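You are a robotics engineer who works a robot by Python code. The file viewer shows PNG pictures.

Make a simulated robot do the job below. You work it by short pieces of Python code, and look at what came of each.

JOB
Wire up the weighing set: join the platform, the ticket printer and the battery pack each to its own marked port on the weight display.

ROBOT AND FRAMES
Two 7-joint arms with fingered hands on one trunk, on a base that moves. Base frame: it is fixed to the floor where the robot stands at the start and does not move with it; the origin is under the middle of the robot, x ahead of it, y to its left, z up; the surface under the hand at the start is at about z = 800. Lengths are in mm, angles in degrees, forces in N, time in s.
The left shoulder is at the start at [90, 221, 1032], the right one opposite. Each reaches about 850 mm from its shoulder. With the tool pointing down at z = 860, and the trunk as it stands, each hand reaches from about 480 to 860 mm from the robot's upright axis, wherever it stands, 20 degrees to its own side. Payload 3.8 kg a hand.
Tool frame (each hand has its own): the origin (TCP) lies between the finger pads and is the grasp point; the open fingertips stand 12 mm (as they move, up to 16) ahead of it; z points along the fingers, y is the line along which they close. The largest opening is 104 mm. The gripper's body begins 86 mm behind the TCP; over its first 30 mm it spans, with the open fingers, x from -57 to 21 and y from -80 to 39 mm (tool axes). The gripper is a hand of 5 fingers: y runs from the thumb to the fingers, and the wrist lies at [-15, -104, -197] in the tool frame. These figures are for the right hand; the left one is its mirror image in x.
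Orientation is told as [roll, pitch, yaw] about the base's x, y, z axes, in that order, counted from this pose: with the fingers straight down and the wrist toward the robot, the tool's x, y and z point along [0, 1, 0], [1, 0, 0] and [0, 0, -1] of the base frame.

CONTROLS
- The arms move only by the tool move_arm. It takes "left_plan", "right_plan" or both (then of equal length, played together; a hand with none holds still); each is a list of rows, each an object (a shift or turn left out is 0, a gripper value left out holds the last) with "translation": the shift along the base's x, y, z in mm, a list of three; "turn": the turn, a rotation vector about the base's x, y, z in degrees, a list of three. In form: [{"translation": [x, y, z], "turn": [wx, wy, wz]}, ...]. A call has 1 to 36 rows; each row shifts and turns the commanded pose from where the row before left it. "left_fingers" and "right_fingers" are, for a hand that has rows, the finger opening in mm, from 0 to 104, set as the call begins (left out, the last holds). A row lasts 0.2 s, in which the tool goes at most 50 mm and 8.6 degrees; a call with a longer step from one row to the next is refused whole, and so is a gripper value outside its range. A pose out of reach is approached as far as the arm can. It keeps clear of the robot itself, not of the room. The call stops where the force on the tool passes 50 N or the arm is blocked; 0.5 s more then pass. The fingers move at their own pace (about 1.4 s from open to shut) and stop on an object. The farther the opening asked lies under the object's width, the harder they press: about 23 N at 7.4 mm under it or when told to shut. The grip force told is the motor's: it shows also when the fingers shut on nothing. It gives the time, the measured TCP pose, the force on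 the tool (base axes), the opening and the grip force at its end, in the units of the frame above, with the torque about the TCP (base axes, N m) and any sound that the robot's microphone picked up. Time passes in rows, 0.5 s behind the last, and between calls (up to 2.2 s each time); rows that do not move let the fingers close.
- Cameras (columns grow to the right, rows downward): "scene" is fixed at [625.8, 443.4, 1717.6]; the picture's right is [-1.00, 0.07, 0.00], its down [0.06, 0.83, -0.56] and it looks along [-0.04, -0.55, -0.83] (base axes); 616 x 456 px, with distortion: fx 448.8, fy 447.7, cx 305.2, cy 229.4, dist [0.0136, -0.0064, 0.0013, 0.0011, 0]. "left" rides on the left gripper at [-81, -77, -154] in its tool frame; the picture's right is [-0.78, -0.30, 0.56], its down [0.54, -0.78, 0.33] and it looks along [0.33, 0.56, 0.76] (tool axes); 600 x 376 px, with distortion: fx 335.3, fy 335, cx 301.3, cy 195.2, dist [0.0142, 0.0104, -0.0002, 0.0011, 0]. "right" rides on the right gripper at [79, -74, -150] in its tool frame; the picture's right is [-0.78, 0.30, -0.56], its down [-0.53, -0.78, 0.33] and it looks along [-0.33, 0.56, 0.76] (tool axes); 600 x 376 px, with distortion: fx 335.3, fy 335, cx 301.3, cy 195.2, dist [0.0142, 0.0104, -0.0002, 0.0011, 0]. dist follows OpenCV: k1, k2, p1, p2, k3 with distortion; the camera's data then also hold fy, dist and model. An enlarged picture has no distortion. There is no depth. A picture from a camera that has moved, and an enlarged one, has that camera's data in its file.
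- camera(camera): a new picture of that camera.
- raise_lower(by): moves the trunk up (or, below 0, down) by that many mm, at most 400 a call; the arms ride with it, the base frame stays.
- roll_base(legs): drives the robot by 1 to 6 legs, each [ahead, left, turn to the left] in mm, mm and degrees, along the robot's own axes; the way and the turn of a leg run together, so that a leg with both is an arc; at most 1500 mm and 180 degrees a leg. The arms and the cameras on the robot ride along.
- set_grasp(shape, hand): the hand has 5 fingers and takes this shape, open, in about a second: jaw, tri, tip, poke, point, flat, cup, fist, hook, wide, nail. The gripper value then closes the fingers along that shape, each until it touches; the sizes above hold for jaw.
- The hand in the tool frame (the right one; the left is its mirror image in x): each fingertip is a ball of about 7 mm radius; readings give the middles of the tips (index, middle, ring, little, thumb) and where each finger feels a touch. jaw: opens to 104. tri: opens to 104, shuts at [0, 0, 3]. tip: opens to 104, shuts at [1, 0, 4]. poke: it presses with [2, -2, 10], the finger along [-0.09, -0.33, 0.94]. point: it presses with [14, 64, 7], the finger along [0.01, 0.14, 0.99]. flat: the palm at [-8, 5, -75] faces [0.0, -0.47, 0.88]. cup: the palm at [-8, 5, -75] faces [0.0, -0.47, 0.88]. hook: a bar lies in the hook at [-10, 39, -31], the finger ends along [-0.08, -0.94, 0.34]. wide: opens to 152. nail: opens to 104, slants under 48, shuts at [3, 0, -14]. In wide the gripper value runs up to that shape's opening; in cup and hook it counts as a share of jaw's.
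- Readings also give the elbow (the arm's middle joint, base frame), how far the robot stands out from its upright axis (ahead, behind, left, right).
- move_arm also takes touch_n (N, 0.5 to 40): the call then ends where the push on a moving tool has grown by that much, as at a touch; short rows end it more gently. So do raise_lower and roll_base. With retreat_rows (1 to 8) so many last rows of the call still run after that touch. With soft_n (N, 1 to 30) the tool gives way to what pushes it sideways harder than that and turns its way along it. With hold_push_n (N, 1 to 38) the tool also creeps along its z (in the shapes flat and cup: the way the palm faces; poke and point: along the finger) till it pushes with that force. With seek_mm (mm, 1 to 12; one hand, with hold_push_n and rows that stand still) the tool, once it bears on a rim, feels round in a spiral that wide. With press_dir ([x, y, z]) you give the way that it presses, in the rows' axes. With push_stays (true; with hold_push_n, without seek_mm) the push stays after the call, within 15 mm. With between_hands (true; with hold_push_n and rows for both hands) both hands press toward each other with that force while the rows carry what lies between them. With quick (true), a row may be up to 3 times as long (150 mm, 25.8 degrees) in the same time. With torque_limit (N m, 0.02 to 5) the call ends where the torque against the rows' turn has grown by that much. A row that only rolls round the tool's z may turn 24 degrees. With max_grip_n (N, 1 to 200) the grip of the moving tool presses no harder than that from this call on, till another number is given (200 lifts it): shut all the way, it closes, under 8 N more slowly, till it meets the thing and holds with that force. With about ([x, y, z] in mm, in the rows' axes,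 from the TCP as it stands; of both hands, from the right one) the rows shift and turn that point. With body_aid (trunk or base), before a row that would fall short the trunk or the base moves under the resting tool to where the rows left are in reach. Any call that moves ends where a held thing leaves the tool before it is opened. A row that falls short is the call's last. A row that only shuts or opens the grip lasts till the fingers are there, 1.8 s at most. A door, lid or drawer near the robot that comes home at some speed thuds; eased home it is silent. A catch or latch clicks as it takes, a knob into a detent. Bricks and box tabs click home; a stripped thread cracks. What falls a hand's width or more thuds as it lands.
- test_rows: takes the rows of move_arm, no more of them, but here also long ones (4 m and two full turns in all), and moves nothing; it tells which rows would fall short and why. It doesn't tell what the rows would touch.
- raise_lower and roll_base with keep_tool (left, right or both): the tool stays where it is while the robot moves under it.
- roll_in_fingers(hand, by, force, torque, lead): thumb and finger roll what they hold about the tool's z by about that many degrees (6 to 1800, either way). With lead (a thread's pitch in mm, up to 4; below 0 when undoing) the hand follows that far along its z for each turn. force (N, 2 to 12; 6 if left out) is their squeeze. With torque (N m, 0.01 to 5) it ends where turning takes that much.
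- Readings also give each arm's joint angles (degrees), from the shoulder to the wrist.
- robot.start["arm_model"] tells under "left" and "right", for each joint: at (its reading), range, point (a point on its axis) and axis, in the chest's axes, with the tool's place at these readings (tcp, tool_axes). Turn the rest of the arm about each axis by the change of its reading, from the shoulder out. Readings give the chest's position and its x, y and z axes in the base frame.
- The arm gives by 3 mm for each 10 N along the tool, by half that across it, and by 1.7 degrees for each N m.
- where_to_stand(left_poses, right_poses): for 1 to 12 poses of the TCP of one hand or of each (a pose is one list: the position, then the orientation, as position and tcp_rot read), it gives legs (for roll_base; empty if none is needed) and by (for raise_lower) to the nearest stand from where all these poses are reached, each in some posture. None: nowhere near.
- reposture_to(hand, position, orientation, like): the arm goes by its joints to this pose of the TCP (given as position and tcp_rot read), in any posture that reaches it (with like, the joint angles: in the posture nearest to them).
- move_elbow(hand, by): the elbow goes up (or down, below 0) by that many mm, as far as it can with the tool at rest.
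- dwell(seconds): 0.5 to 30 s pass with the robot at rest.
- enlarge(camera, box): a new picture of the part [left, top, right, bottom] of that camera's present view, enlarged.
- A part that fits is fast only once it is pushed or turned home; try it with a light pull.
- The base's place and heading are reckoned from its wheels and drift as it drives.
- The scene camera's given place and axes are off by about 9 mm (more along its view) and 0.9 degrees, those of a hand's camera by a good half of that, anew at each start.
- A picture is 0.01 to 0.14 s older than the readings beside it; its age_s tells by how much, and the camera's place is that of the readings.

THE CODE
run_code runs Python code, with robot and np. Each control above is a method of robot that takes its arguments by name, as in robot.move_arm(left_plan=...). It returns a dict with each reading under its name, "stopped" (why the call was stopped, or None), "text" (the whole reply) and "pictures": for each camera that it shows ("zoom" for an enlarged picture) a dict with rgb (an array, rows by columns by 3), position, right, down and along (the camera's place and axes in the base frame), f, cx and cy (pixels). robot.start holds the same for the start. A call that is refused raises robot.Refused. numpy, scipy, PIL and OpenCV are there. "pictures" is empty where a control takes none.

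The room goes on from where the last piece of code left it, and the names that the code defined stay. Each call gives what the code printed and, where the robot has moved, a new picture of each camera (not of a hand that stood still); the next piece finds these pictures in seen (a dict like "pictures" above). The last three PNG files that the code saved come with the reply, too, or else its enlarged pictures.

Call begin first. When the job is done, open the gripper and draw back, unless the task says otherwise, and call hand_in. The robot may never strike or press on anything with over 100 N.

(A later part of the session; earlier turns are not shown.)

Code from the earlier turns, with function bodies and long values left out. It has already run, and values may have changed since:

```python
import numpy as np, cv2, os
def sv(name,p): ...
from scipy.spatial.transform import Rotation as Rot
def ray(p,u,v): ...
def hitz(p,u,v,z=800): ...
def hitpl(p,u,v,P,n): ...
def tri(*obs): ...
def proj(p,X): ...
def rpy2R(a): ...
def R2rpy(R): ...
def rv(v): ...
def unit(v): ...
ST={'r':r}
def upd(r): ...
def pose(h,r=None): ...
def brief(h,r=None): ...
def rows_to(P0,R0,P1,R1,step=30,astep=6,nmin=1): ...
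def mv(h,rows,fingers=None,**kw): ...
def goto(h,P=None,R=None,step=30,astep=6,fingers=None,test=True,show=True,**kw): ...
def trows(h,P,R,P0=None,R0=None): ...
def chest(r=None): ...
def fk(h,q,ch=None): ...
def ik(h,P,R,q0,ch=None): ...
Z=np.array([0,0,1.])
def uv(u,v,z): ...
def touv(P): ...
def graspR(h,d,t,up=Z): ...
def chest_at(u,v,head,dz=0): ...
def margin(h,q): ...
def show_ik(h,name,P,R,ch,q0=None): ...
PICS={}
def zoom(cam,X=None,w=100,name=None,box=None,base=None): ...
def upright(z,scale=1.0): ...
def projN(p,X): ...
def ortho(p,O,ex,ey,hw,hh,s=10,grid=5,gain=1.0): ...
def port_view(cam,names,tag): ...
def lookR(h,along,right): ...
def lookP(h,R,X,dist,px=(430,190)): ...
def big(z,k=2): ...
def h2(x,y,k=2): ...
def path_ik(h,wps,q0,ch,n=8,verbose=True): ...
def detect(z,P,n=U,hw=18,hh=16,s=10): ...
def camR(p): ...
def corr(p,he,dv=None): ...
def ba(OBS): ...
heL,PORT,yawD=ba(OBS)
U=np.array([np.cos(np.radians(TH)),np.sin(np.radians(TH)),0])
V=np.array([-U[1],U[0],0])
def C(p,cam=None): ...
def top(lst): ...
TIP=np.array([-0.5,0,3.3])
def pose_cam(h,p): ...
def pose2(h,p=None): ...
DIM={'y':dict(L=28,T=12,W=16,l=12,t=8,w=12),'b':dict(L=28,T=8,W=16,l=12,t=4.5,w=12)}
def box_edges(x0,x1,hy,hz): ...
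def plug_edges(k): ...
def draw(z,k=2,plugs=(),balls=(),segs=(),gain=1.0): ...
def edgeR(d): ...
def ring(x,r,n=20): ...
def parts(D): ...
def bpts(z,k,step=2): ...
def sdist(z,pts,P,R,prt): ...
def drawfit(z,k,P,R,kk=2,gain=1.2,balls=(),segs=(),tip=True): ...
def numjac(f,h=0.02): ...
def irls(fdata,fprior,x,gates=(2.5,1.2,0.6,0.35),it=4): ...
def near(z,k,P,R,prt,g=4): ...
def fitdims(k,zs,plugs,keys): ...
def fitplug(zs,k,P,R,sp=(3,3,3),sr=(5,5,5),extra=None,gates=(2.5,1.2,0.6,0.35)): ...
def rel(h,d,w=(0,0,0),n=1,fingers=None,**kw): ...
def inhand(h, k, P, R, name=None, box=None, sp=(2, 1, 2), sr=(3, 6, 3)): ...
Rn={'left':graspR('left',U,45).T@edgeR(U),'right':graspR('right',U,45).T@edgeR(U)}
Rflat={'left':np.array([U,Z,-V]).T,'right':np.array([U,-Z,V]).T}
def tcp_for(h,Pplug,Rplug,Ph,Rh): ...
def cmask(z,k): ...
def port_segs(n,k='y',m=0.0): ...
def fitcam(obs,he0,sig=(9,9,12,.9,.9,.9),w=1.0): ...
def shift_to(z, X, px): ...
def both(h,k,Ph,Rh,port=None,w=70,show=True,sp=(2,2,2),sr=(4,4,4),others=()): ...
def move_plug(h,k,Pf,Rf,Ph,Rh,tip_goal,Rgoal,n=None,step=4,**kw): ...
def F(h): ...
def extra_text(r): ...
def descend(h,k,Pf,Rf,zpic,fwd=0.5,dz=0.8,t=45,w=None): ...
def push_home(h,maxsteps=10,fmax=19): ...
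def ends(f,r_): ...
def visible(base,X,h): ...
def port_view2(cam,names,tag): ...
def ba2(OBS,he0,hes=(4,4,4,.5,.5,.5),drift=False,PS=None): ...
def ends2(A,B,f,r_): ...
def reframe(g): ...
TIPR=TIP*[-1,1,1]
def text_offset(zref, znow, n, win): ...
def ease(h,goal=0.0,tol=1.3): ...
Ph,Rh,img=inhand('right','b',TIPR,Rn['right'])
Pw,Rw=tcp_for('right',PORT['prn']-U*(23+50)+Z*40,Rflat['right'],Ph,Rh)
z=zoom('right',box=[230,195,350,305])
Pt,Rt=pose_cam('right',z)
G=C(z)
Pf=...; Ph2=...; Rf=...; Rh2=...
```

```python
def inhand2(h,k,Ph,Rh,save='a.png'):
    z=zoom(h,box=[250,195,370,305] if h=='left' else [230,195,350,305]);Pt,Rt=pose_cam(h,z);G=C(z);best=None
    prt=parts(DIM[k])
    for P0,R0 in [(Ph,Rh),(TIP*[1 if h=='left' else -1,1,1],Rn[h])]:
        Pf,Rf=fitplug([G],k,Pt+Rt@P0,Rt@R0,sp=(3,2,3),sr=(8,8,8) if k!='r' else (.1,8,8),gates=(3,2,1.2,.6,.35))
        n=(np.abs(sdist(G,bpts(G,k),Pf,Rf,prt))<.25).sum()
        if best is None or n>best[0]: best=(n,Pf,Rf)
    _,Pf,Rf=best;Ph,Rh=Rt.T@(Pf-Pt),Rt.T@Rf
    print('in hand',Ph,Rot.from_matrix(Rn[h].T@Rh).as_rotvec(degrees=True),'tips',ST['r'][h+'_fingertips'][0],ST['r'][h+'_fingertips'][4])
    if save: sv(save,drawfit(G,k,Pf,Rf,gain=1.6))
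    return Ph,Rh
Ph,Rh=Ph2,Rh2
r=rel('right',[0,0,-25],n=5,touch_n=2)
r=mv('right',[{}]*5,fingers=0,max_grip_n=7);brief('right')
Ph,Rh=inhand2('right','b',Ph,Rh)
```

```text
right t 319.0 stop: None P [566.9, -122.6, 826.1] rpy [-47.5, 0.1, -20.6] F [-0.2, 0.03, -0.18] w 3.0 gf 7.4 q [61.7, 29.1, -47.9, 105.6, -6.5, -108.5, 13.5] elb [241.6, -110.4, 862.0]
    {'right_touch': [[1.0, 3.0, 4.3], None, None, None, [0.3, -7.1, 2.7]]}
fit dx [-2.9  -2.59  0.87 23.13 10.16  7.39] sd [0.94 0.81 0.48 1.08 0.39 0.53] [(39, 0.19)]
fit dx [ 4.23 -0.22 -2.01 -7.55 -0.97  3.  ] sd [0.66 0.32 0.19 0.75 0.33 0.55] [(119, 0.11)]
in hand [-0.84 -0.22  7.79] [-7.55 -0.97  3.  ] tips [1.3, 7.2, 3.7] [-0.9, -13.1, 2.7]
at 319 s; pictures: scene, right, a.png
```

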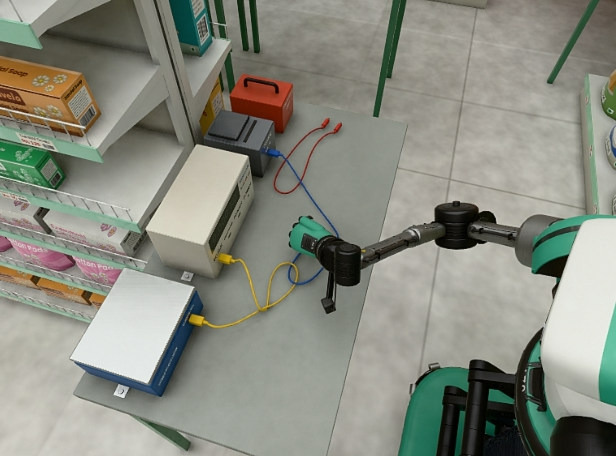

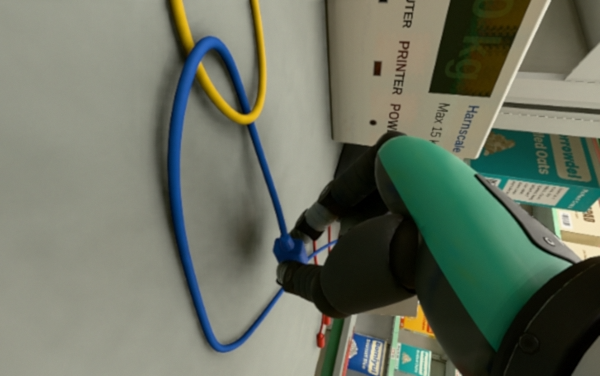

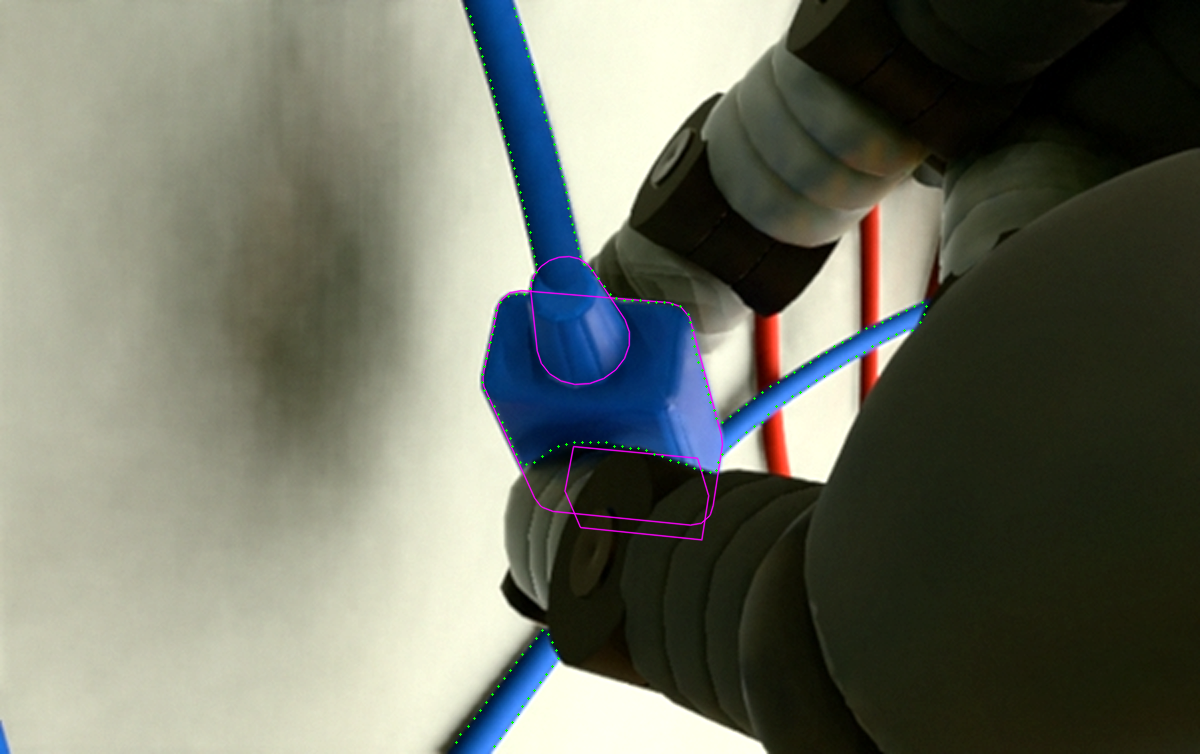

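```python
r=mv('right',[{}]*5,fingers=0,max_grip_n=13);brief('right')
Ph,Rh=inhand2('right','b',Ph,Rh,None)
r=rel('right',[0,0,55],n=6)
Pw,Rw=tcp_for('right',PORT['prn']-U*(23+50)+Z*40,Rflat['right'],Ph,Rh);print(touv(Pw),trows('right',Pw,Rw)[:30])
r=goto('right',Pw,Rw,step=10,astep=5)
Ph,Rh=inhand2('right','b',Ph,Rh,None)
Ph,Rh,Pf,Rf,Ps=both('right','b',Ph,Rh,'prn',w=60);print(Ph,Rot.from_matrix(Rn['right'].T@Rh).as_rotvec(degrees=True))
```

```text
right t 320.1 stop: None P [566.8, -122.6, 826.1] rpy [-47.5, 0.1, -20.6] F [-0.05, -0.17, -0.24] w 4.2 gf 13.4 q [61.7, 29.1, -47.9, 105.6, -6.5, -108.5, 13.5] elb [243.5, -105.8, 863.0]
    {'right_touch': [[1.3, 3.4, 3.9], None, None, None, [-0.5, -7.1, 3.2]]}
fit dx [-0.11  0.58  0.1   0.93  0.16 -1.54] sd [0.64 0.31 0.16 0.71 0.3  0.61] [(120, 0.09)]
fit dx [ 3.86  0.24 -1.93 -6.53 -0.83  1.51] sd [0.63 0.32 0.19 0.72 0.33 0.59] [(120, 0.09)]
in hand [-0.76  0.35  7.68] [-6.6  -0.88  1.46] tips [1.3, 7.2, 3.7] [-0.5, -11.8, 3.4]
[676.6   86.75 886.54] every row is in reach
right fi
right t 327.3 stop: None P [664.4, -146.3, 884.2] rpy [-61.5, 83.0, 56.1] F [-0.1, -0.7, -0.7] w 3.0 gf 12.2 q [89.0, 30.8, -72.5, 88.8, 24.6, -95.5, -87.8] elb [292.8, -129.0, 961.9]
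    {'right_touch': [[0.9, 4.1, 4.0], None, None, None, [1.0, -6.6, 3.6]]}
   err [-2.05 -0.84 -2.34] rot 0.31
fit dx [-2.03 -0.2  -0.23  3.02  1.79 -7.16] sd [0.66 0.35 0.17 0.79 0.33 0.82] [(138, 0.11)]
fit dx [ 1.79 -0.07 -2.14 -3.55  0.57 -5.73] sd [0.65 0.35 0.2  0.77 0.36 0.8 ] [(138, 0.1)]
in hand [0.76 0.08 6.33] [-3.54  0.53 -5.77] tips [1.4, 7.7, 4.6] [1.2, -10.5, 3.6]
fit dx [-0.65 -0.39  0.17 -0.52  0.21  0.52  0.82 -0.33  0.31] sd [0.49 0.34 0.14 0.73 0.26 0.57] [(116, 0.12), (79, 0.07)]
tip-port own [-51.92  -2.31  41.57] scene [-52.81  -2.27  41.26]
plug dir [ 0.99 -0.04  0.12] thin axis [ 0.12  0.04 -0.99]
[ 1.08 -0.24  5.7 ] [-4.05  0.78 -5.25]
at 328 s; pictures: scene, right, a.png, b.png
```

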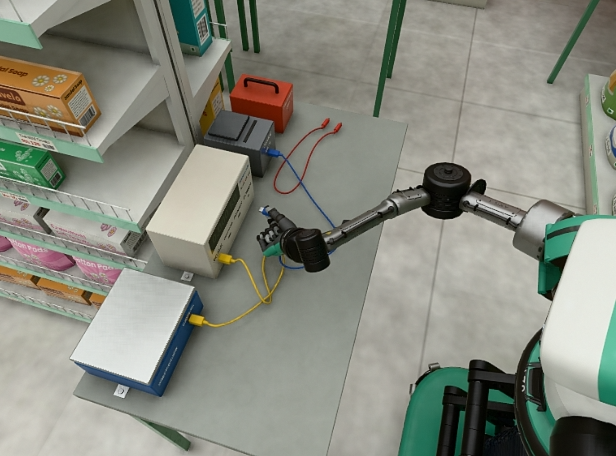

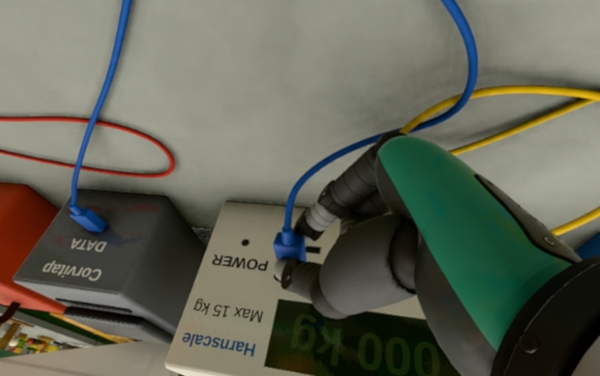

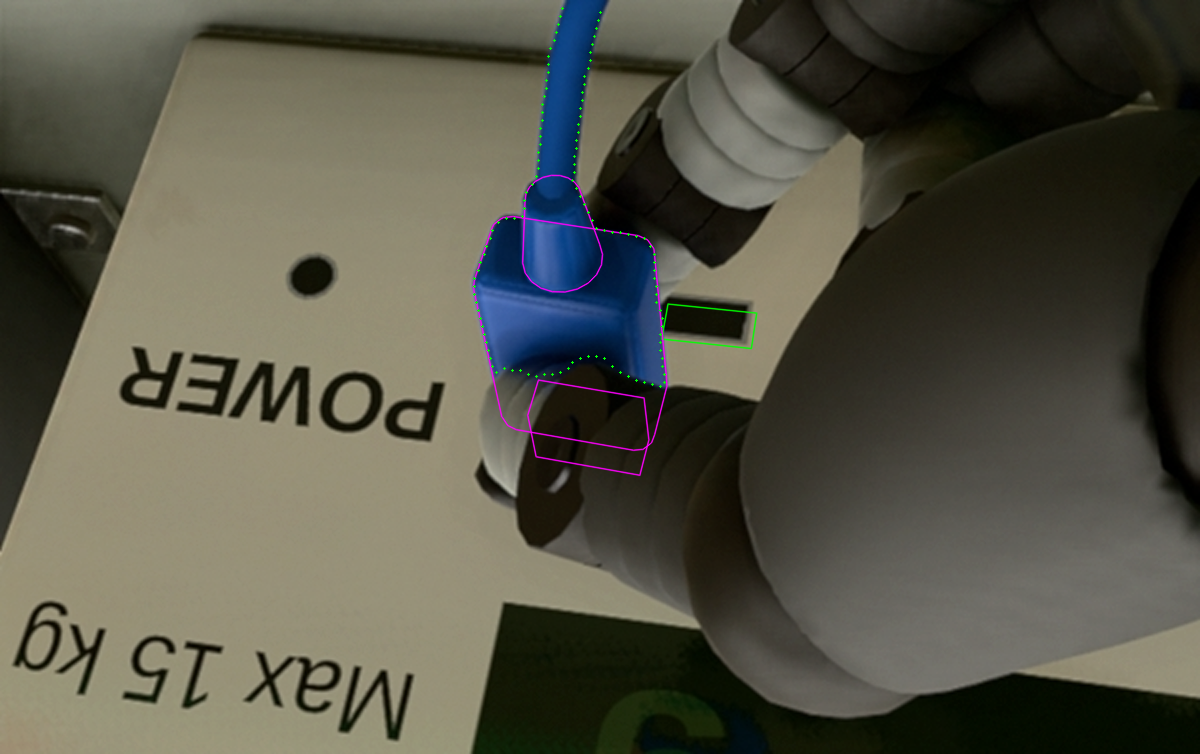

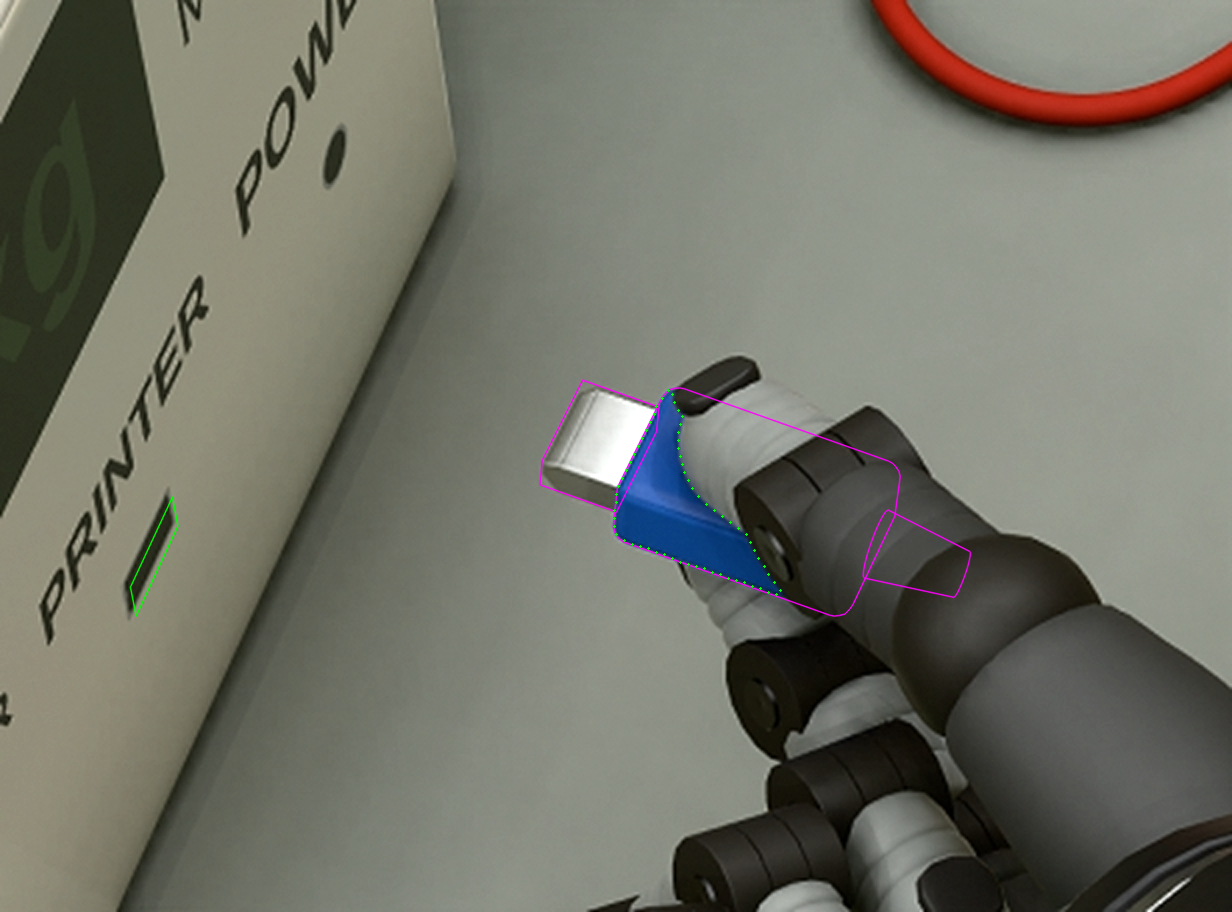

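```python
z=zoom('scene',box=[200,190,360,330]);sv('a.png',big(z))
z=zoom('right',box=[270,0,600,230]);sv('b.png',upright(z,1.5))
```

```text
at 328 s; pictures: a.png, b.png
```

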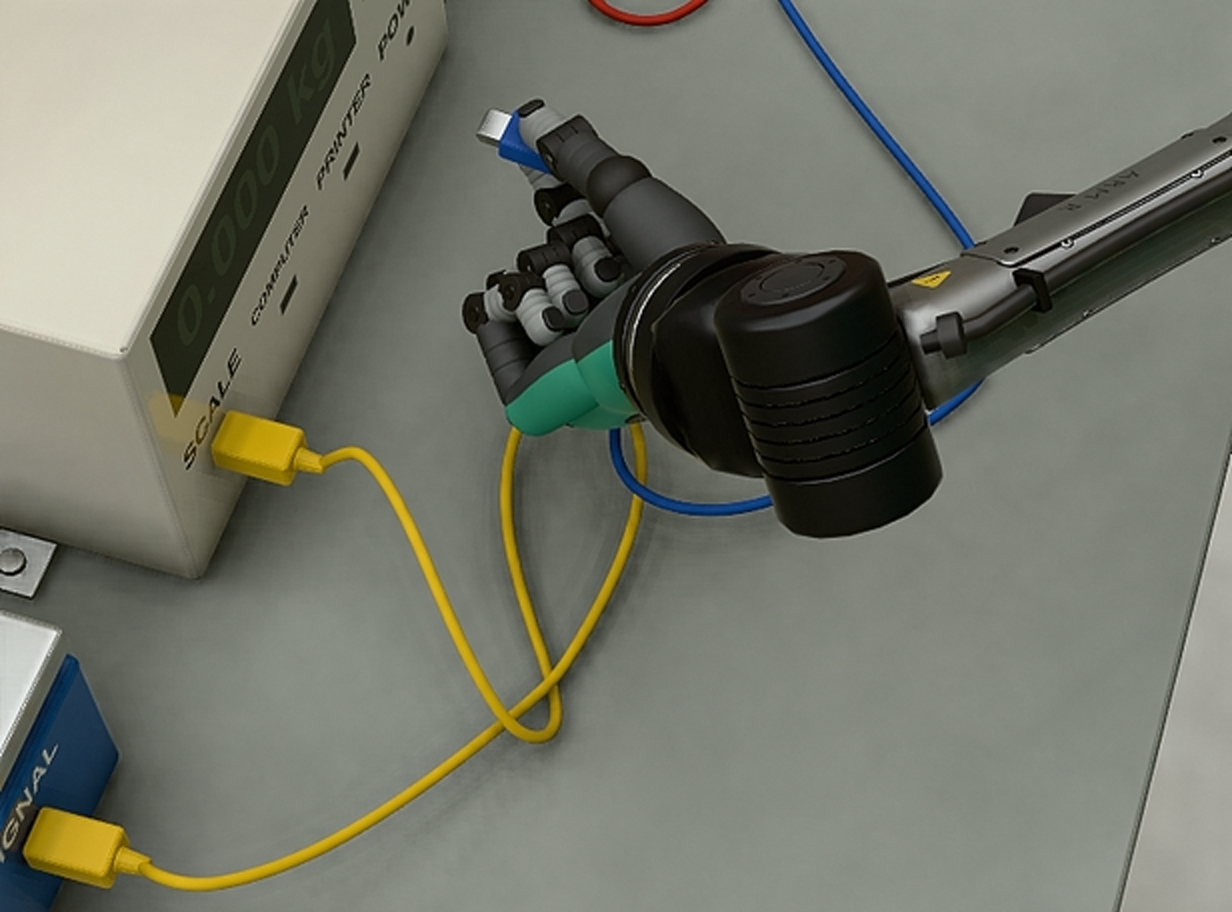

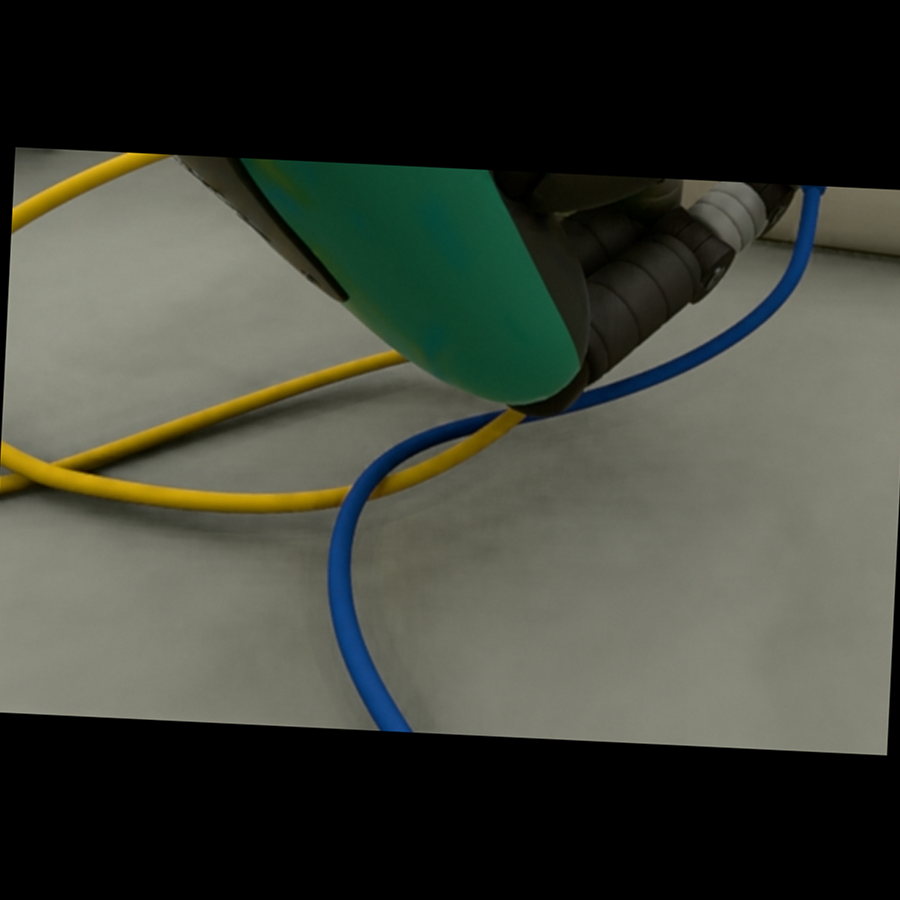

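```python
r=move_plug('right','b',Ps,Rf,Ph,Rh,PORT['prn']-U*45+4*Z,Rflat['right'],touch_n=3)
Ph,Rh=inhand2('right','b',Ph,Rh,None)
Ph,Rh,Pf,Rf,Ps=both('right','b',Ph,Rh,'prn',w=60,show=False)
r=move_plug('right','b',Ps,Rf,Ph,Rh,PORT['prn']-U*14+1*Z,Rflat['right'],touch_n=3)
Ph,Rh=inhand2('right','b',Ph,Rh,None)
Ph,Rh,Pf,Rf,Ps=both('right','b',Ph,Rh,'prn',w=60);print(Ph,Rot.from_matrix(Rn['right'].T@Rh).as_rotvec(degrees=True))
z=zoom('scene',box=[200,190,360,330]);sv('c.png',z)
```

```text
move [  7.52   1.34 -34.34] turn [-2.59  6.83  1.91]
right t 329.7 stop: None P [674.3, -146.6, 850.0] rpy [3.6, 83.4, 123.0] F [-0.1, 0.1, -0.3] w 4.0 gf 12.6 q [88.2, 28.1, -74.0, 82.9, 26.8, -94.4, -93.2] elb [299.2, -117.1, 958.3]
    {'right_touch': [[1.4, 3.2, 4.2], None, None, None, [0.1, -7.1, 2.8]]}
fit dx [ 0.83 -0.26  0.03  0.83 -1.33 -1.97] sd [0.61 0.4  0.16 0.85 0.44 0.99] [(140, 0.1)]
fit dx [ 1.78 -0.56 -1.97 -3.48  0.04 -5.66] sd [0.63 0.34 0.19 0.82 0.4  0.85] [(138, 0.08)]
in hand [ 0.77 -0.56  5.94] [-3.48  0.04 -5.66] tips [1.5, 6.7, 4.1] [1.4, -12.3, 2.6]
fit dx [-0.47 -0.17  0.05 -0.21  0.39  0.78  0.89 -0.52  0.42] sd [0.49 0.34 0.15 0.74 0.28 0.64] [(117, 0.1), (69, 0.09)]
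tip-port own [-44.13   1.79   5.81] scene [-45.14   1.98   5.39]
plug dir [ 1.    0.01 -0.01] thin axis [-0.01  0.01 -1.  ]
move [31.17 -1.78 -4.62] turn [-0.43 -0.44 -0.43]
right t 331.8 stop: None P [703.3, -158.0, 846.3] rpy [6.8, 83.7, 125.5] F [-0.4, 0.0, 0.1] w 4.0 gf 12.7 q [89.4, 23.2, -74.4, 72.2, 26.0, -90.0, -95.6] elb [317.0, -100.3, 961.0]
    {'right_touch': [[0.8, 3.2, 4.4], None, None, None, [1.3, -7.3, 3.5]]}
fit dx [ 1.26  0.43 -0.19  0.37 -0.57 -1.67] sd [0.62 0.4  0.17 0.83 0.39 0.91] [(138, 0.09)]
fit dx [ 2.49 -0.37 -2.12 -3.39 -0.03 -6.18] sd [0.64 0.34 0.19 0.82 0.41 0.87] [(138, 0.09)]
in hand [ 0.35 -0.37  6.65] [-3.34 -0.17 -6.55] tips [1.5, 6.7, 4.1] [1.4, -12.3, 2.6]
fit dx [-0.74 -0.23  0.1  -0.48  0.53  1.79  0.84 -1.14  0.41] sd [0.49 0.35 0.15 0.72 0.29 0.65] [(115, 0.1), (75, 0.11)]
tip-port own [-13.07  -1.73  -0.78] scene [-14.25  -0.94  -1.2 ]
plug dir [ 1.   -0.   -0.01] thin axis [-0.01 -0.   -1.  ]
[ 0.78 -0.51  6.01] [-3.78  0.44 -4.78]
at 332 s; pictures: scene, right, a.png, b.png, c.png
```

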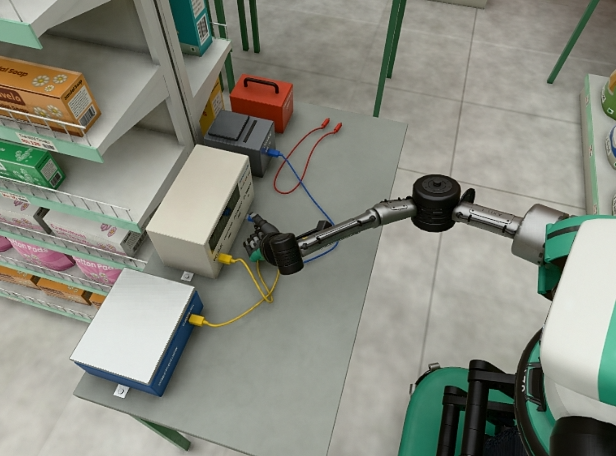

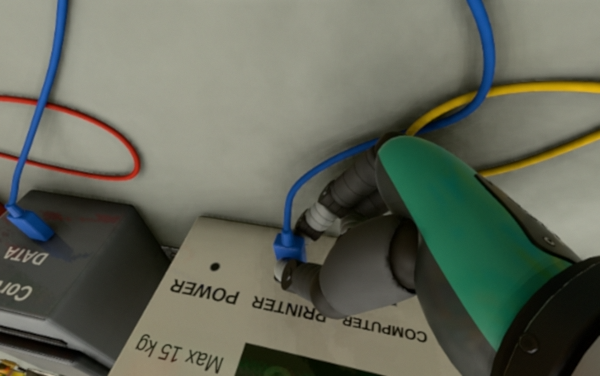

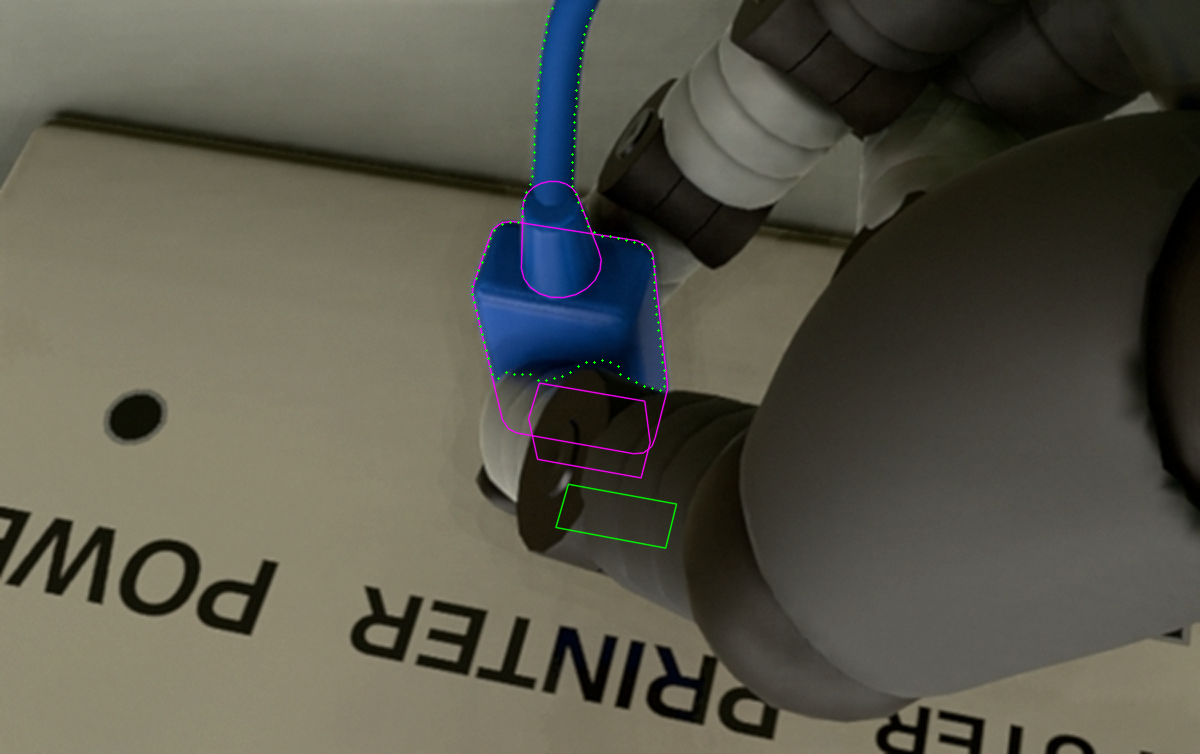

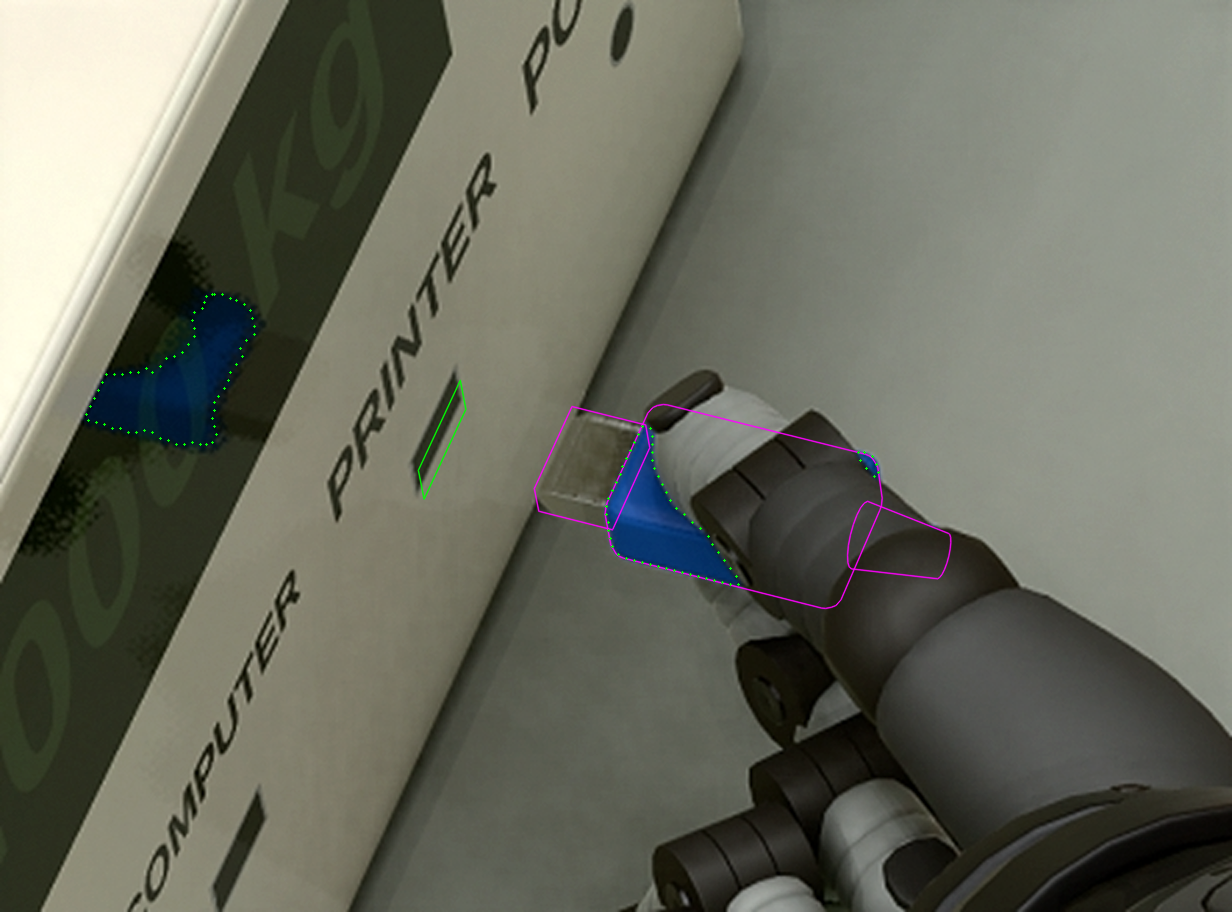

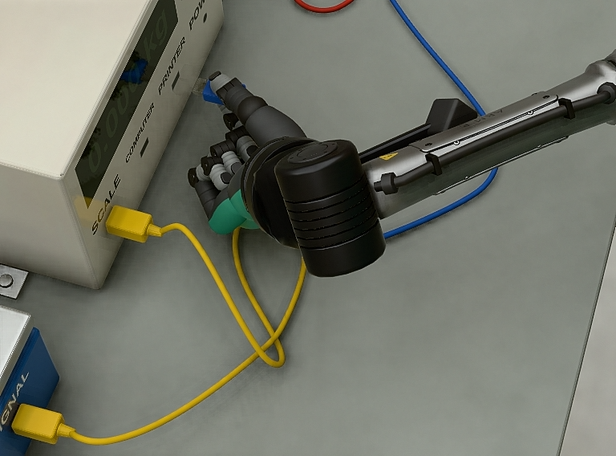

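```python
def own_corr(port,ref,k):
    d=detect(C(PICS['own']),PORT[ref],hw=10,hh=9)
    if d is None: print('no ref');return None
    e=touv(Pf+Rf[:,0]*(14+DIM[k]['l'])-PORT[port]-(d[0]-PORT[ref]));print('own, corrected',e,'ref size',np.round(d[1],1));return e
e=own_corr('prn','pow','b')
r=rel('right',U*9+V*(0.7)+Z*0.7,n=4,touch_n=3);brief('right')
Ph,Rh,Pf,Rf,Ps=both('right','b',Ph,Rh,'prn',w=60);print(Ph,Rot.from_matrix(Rn['right'].T@Rh).as_rotvec(degrees=True))
e=own_corr('prn','pow','b')
```

```text
own, corrected [-13.02   0.12   0.49] ref size [ 6.7  6.6 32.9]
right t 333.2 stop: None P [711.9, -161.2, 847.1] rpy [6.5, 83.6, 125.2] F [0.1, 0.1, -0.7] w 4.0 gf 13.3 q [90.0, 21.5, -74.3, 68.7, 26.0, -88.6, -96.7] elb [324.4, -95.0, 965.0]
    {'right_touch': [[1.1, 3.1, 4.2], None, None, None, [1.3, -7.3, 2.6]]}
fit dx [ 0.01 -0.   -0.01 -0.76  0.21  0.47  0.6  -0.81  0.26] sd [0.51 0.34 0.14 0.71 0.27 0.61] [(115, 0.11), (73, 0.11)]
tip-port own [-3.81 -0.66  1.33] scene [-4.64 -0.1   1.07]
plug dir [ 1.   -0.01 -0.02] thin axis [-0.02 -0.02 -1.  ]
[ 0.77 -0.51  6.02] [-4.53  0.69 -4.32]
own, corrected [-3.77  0.9   2.24] ref size [ 6.7  6.6 33. ]
at 333 s; pictures: scene, right, a.png, b.png
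```

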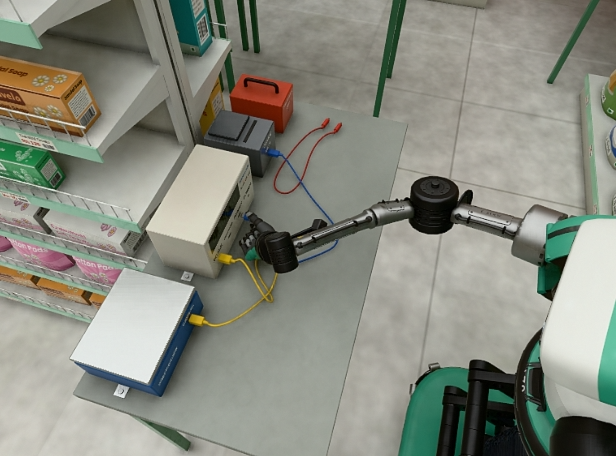

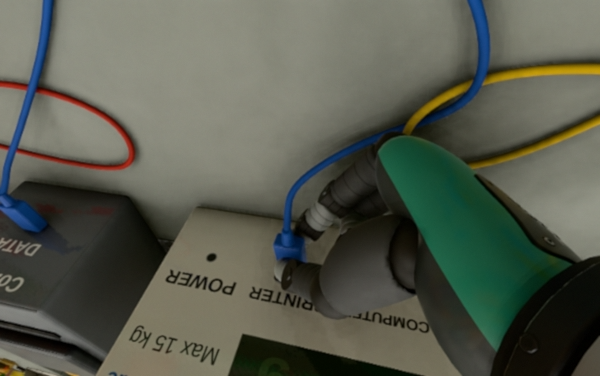

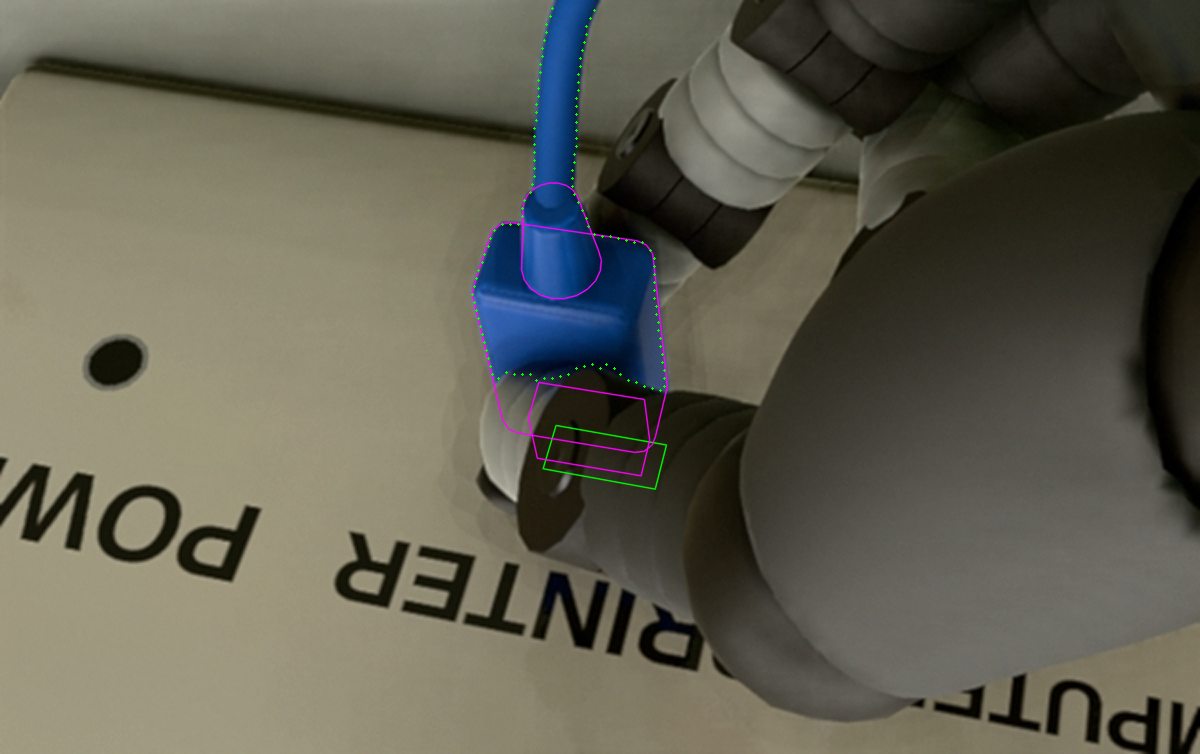

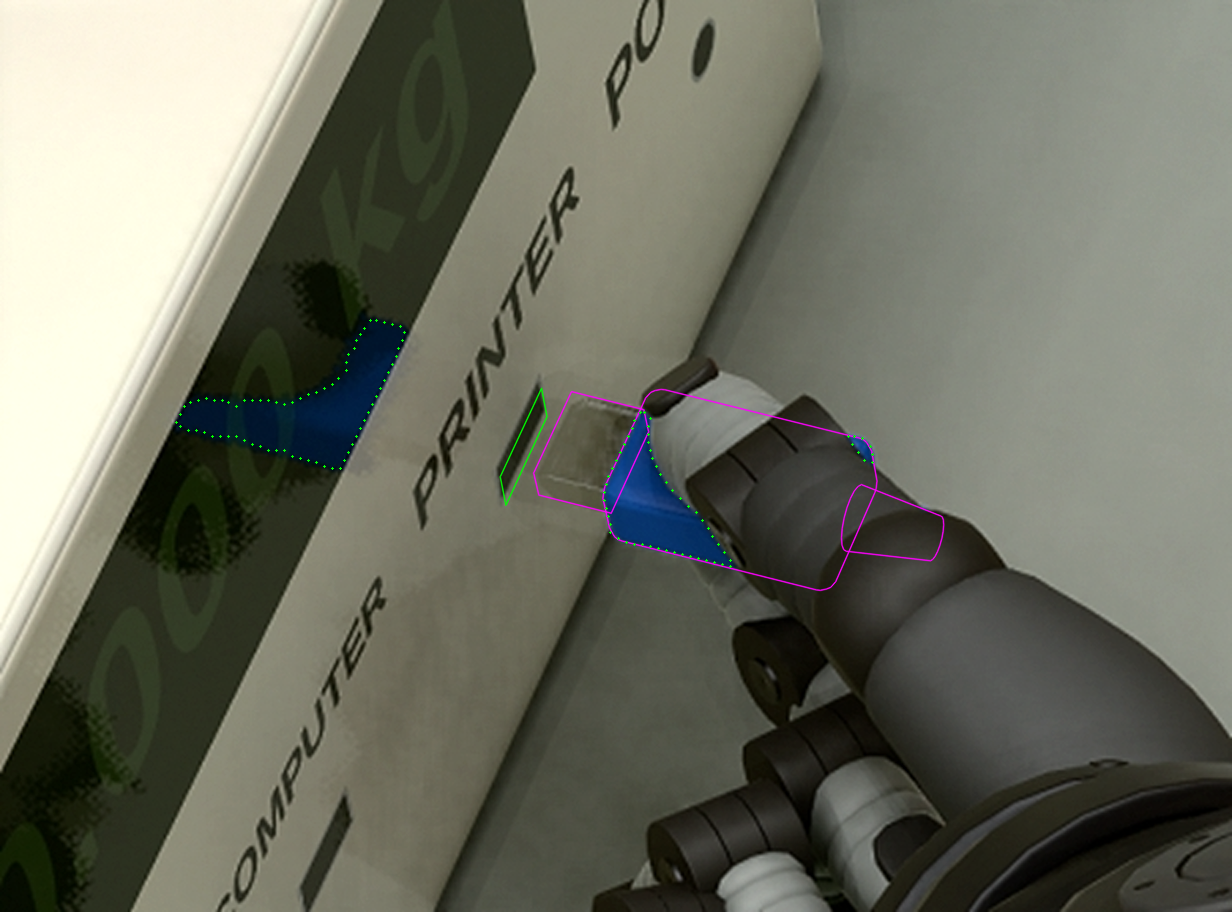

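```python
r=rel('right',U*2-V*0.6-Z*1.7,n=3,touch_n=3);brief('right')
Ph,Rh,Pf,Rf,Ps=both('right','b',Ph,Rh,'prn',w=50);print(Ph,Rot.from_matrix(Rn['right'].T@Rh).as_rotvec(degrees=True))
e=own_corr('prn','pow','b');os.remove('a.png')
```

```text
right t 334.4 stop: None P [713.1, -163.3, 844.3] rpy [6.6, 83.6, 125.3] F [0.4, -0.7, -0.5] w 4.0 gf 12.9 q [89.9, 21.3, -74.3, 67.9, 25.9, -88.0, -96.9] elb [322.8, -91.9, 962.4]
    {'right_touch': [[0.5, 2.2, 3.8], None, None, None, [1.3, -7.5, 3.0]]}
fit dx [-0.1  -0.01  0.02 -0.3   0.27  0.58  0.16 -1.61  0.86] sd [0.52 0.34 0.14 0.68 0.25 0.56] [(116, 0.12), (90, 0.09)]
tip-port own [-1.75 -2.93 -0.62] scene [-2.44 -1.46 -1.48]
plug dir [ 1.   -0.01 -0.02] thin axis [-0.03 -0.02 -1.  ]
[ 0.82 -0.52  5.93] [-4.82  1.   -3.75]
own, corrected [-1.69 -0.45 -0.08] ref size [ 6.7  6.6 32.9]
at 335 s; pictures: scene, b.png
```

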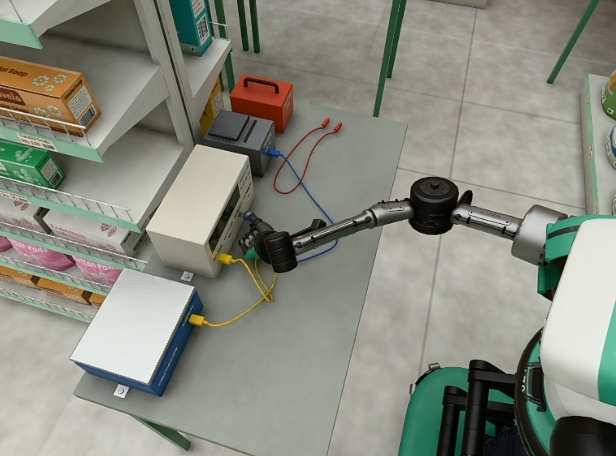

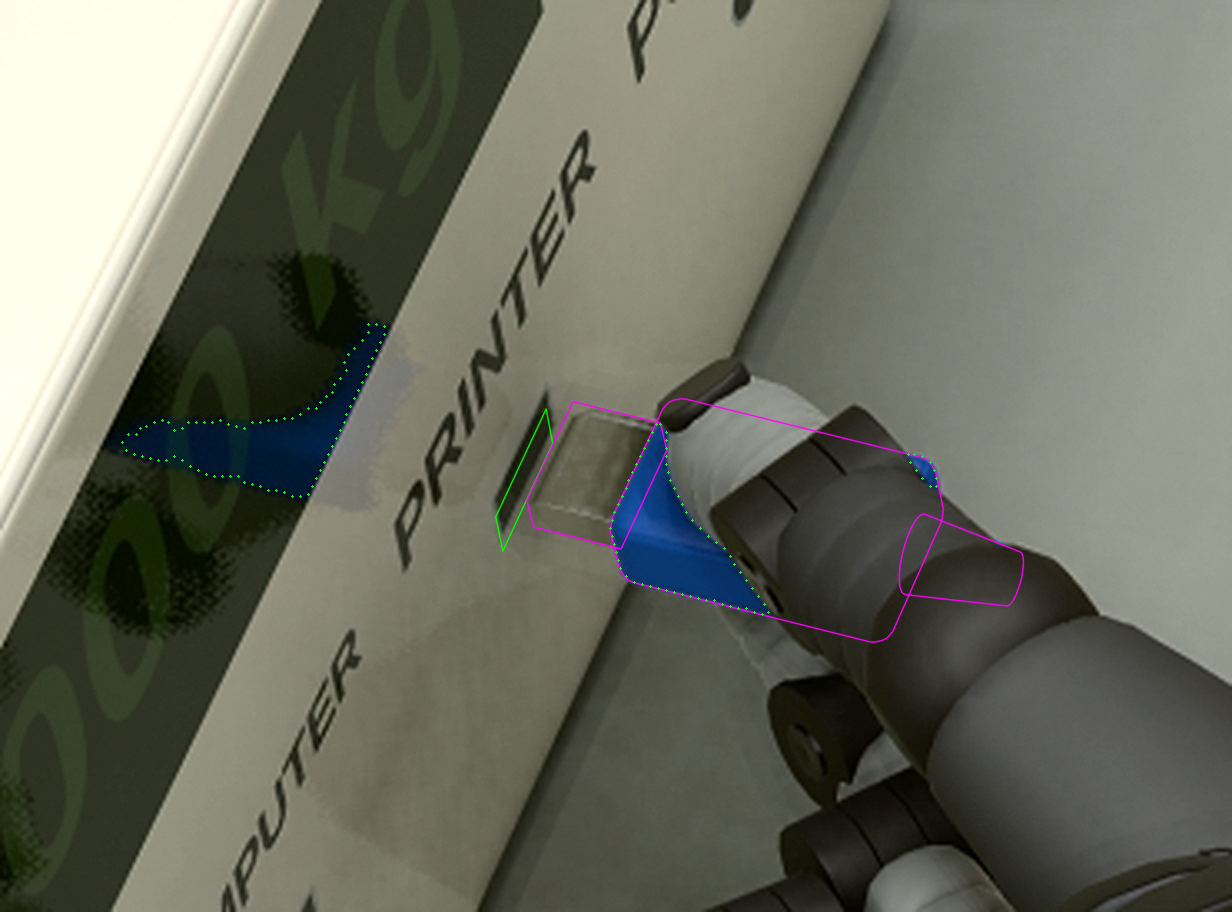

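```python
r=rel('right',U*1+V*0.3+Z*0.4,n=1)
r=rel('right',U*7,n=9,touch_n=4);brief('right');print(F('right'))
Ph,Rh,Pf,Rf,Ps=both('right','b',Ph,Rh,'prn',w=50);print(Ph,Rot.from_matrix(Rn['right'].T@Rh).as_rotvec(degrees=True))
e=own_corr('prn','pow','b')
```

```text
right t 337.6 stop: stopped in row 9 (right hand): the force on the tool changed by as much as was asked; the commanded pose now lies on the row's line, as far along as the tool got P [717.1, -164.8, 845.2] rpy [6.0, 83.8, 124.7] F [-4.5, 0.3, -0.8] w 2.9 gf 12.9 q [90.2, 20.4, -74.3, 66.1, 25.7, -87.3, -97.3] elb [329.0, -89.9, 963.8]
    {'right_touch': [[3.2, 3.1, 4.7], None, None, None, [-0.2, -6.5, 2.6]]}
[-4.34 -1.23 -0.8 ]
fit dx [-0.58 -0.77 -1.17 -3.81  3.83  5.39  1.04 -1.2   1.04] sd [0.56 0.36 0.16 0.56 0.28 0.51] [(81, 0.15), (87, 0.11)]
tip-port own [ 2.45 -4.37 -1.25] scene [ 1.07 -3.59 -2.28]
plug dir [ 0.99 -0.08 -0.11] thin axis [-0.12 -0.08 -0.99]
[ 2.07 -1.34  6.18] [-8.45  5.18  1.51]
own, corrected [ 2.49 -2.85 -0.68] ref size [ 6.6  6.6 32.7]
at 339 s; pictures: scene, right, a.png, b.png
```

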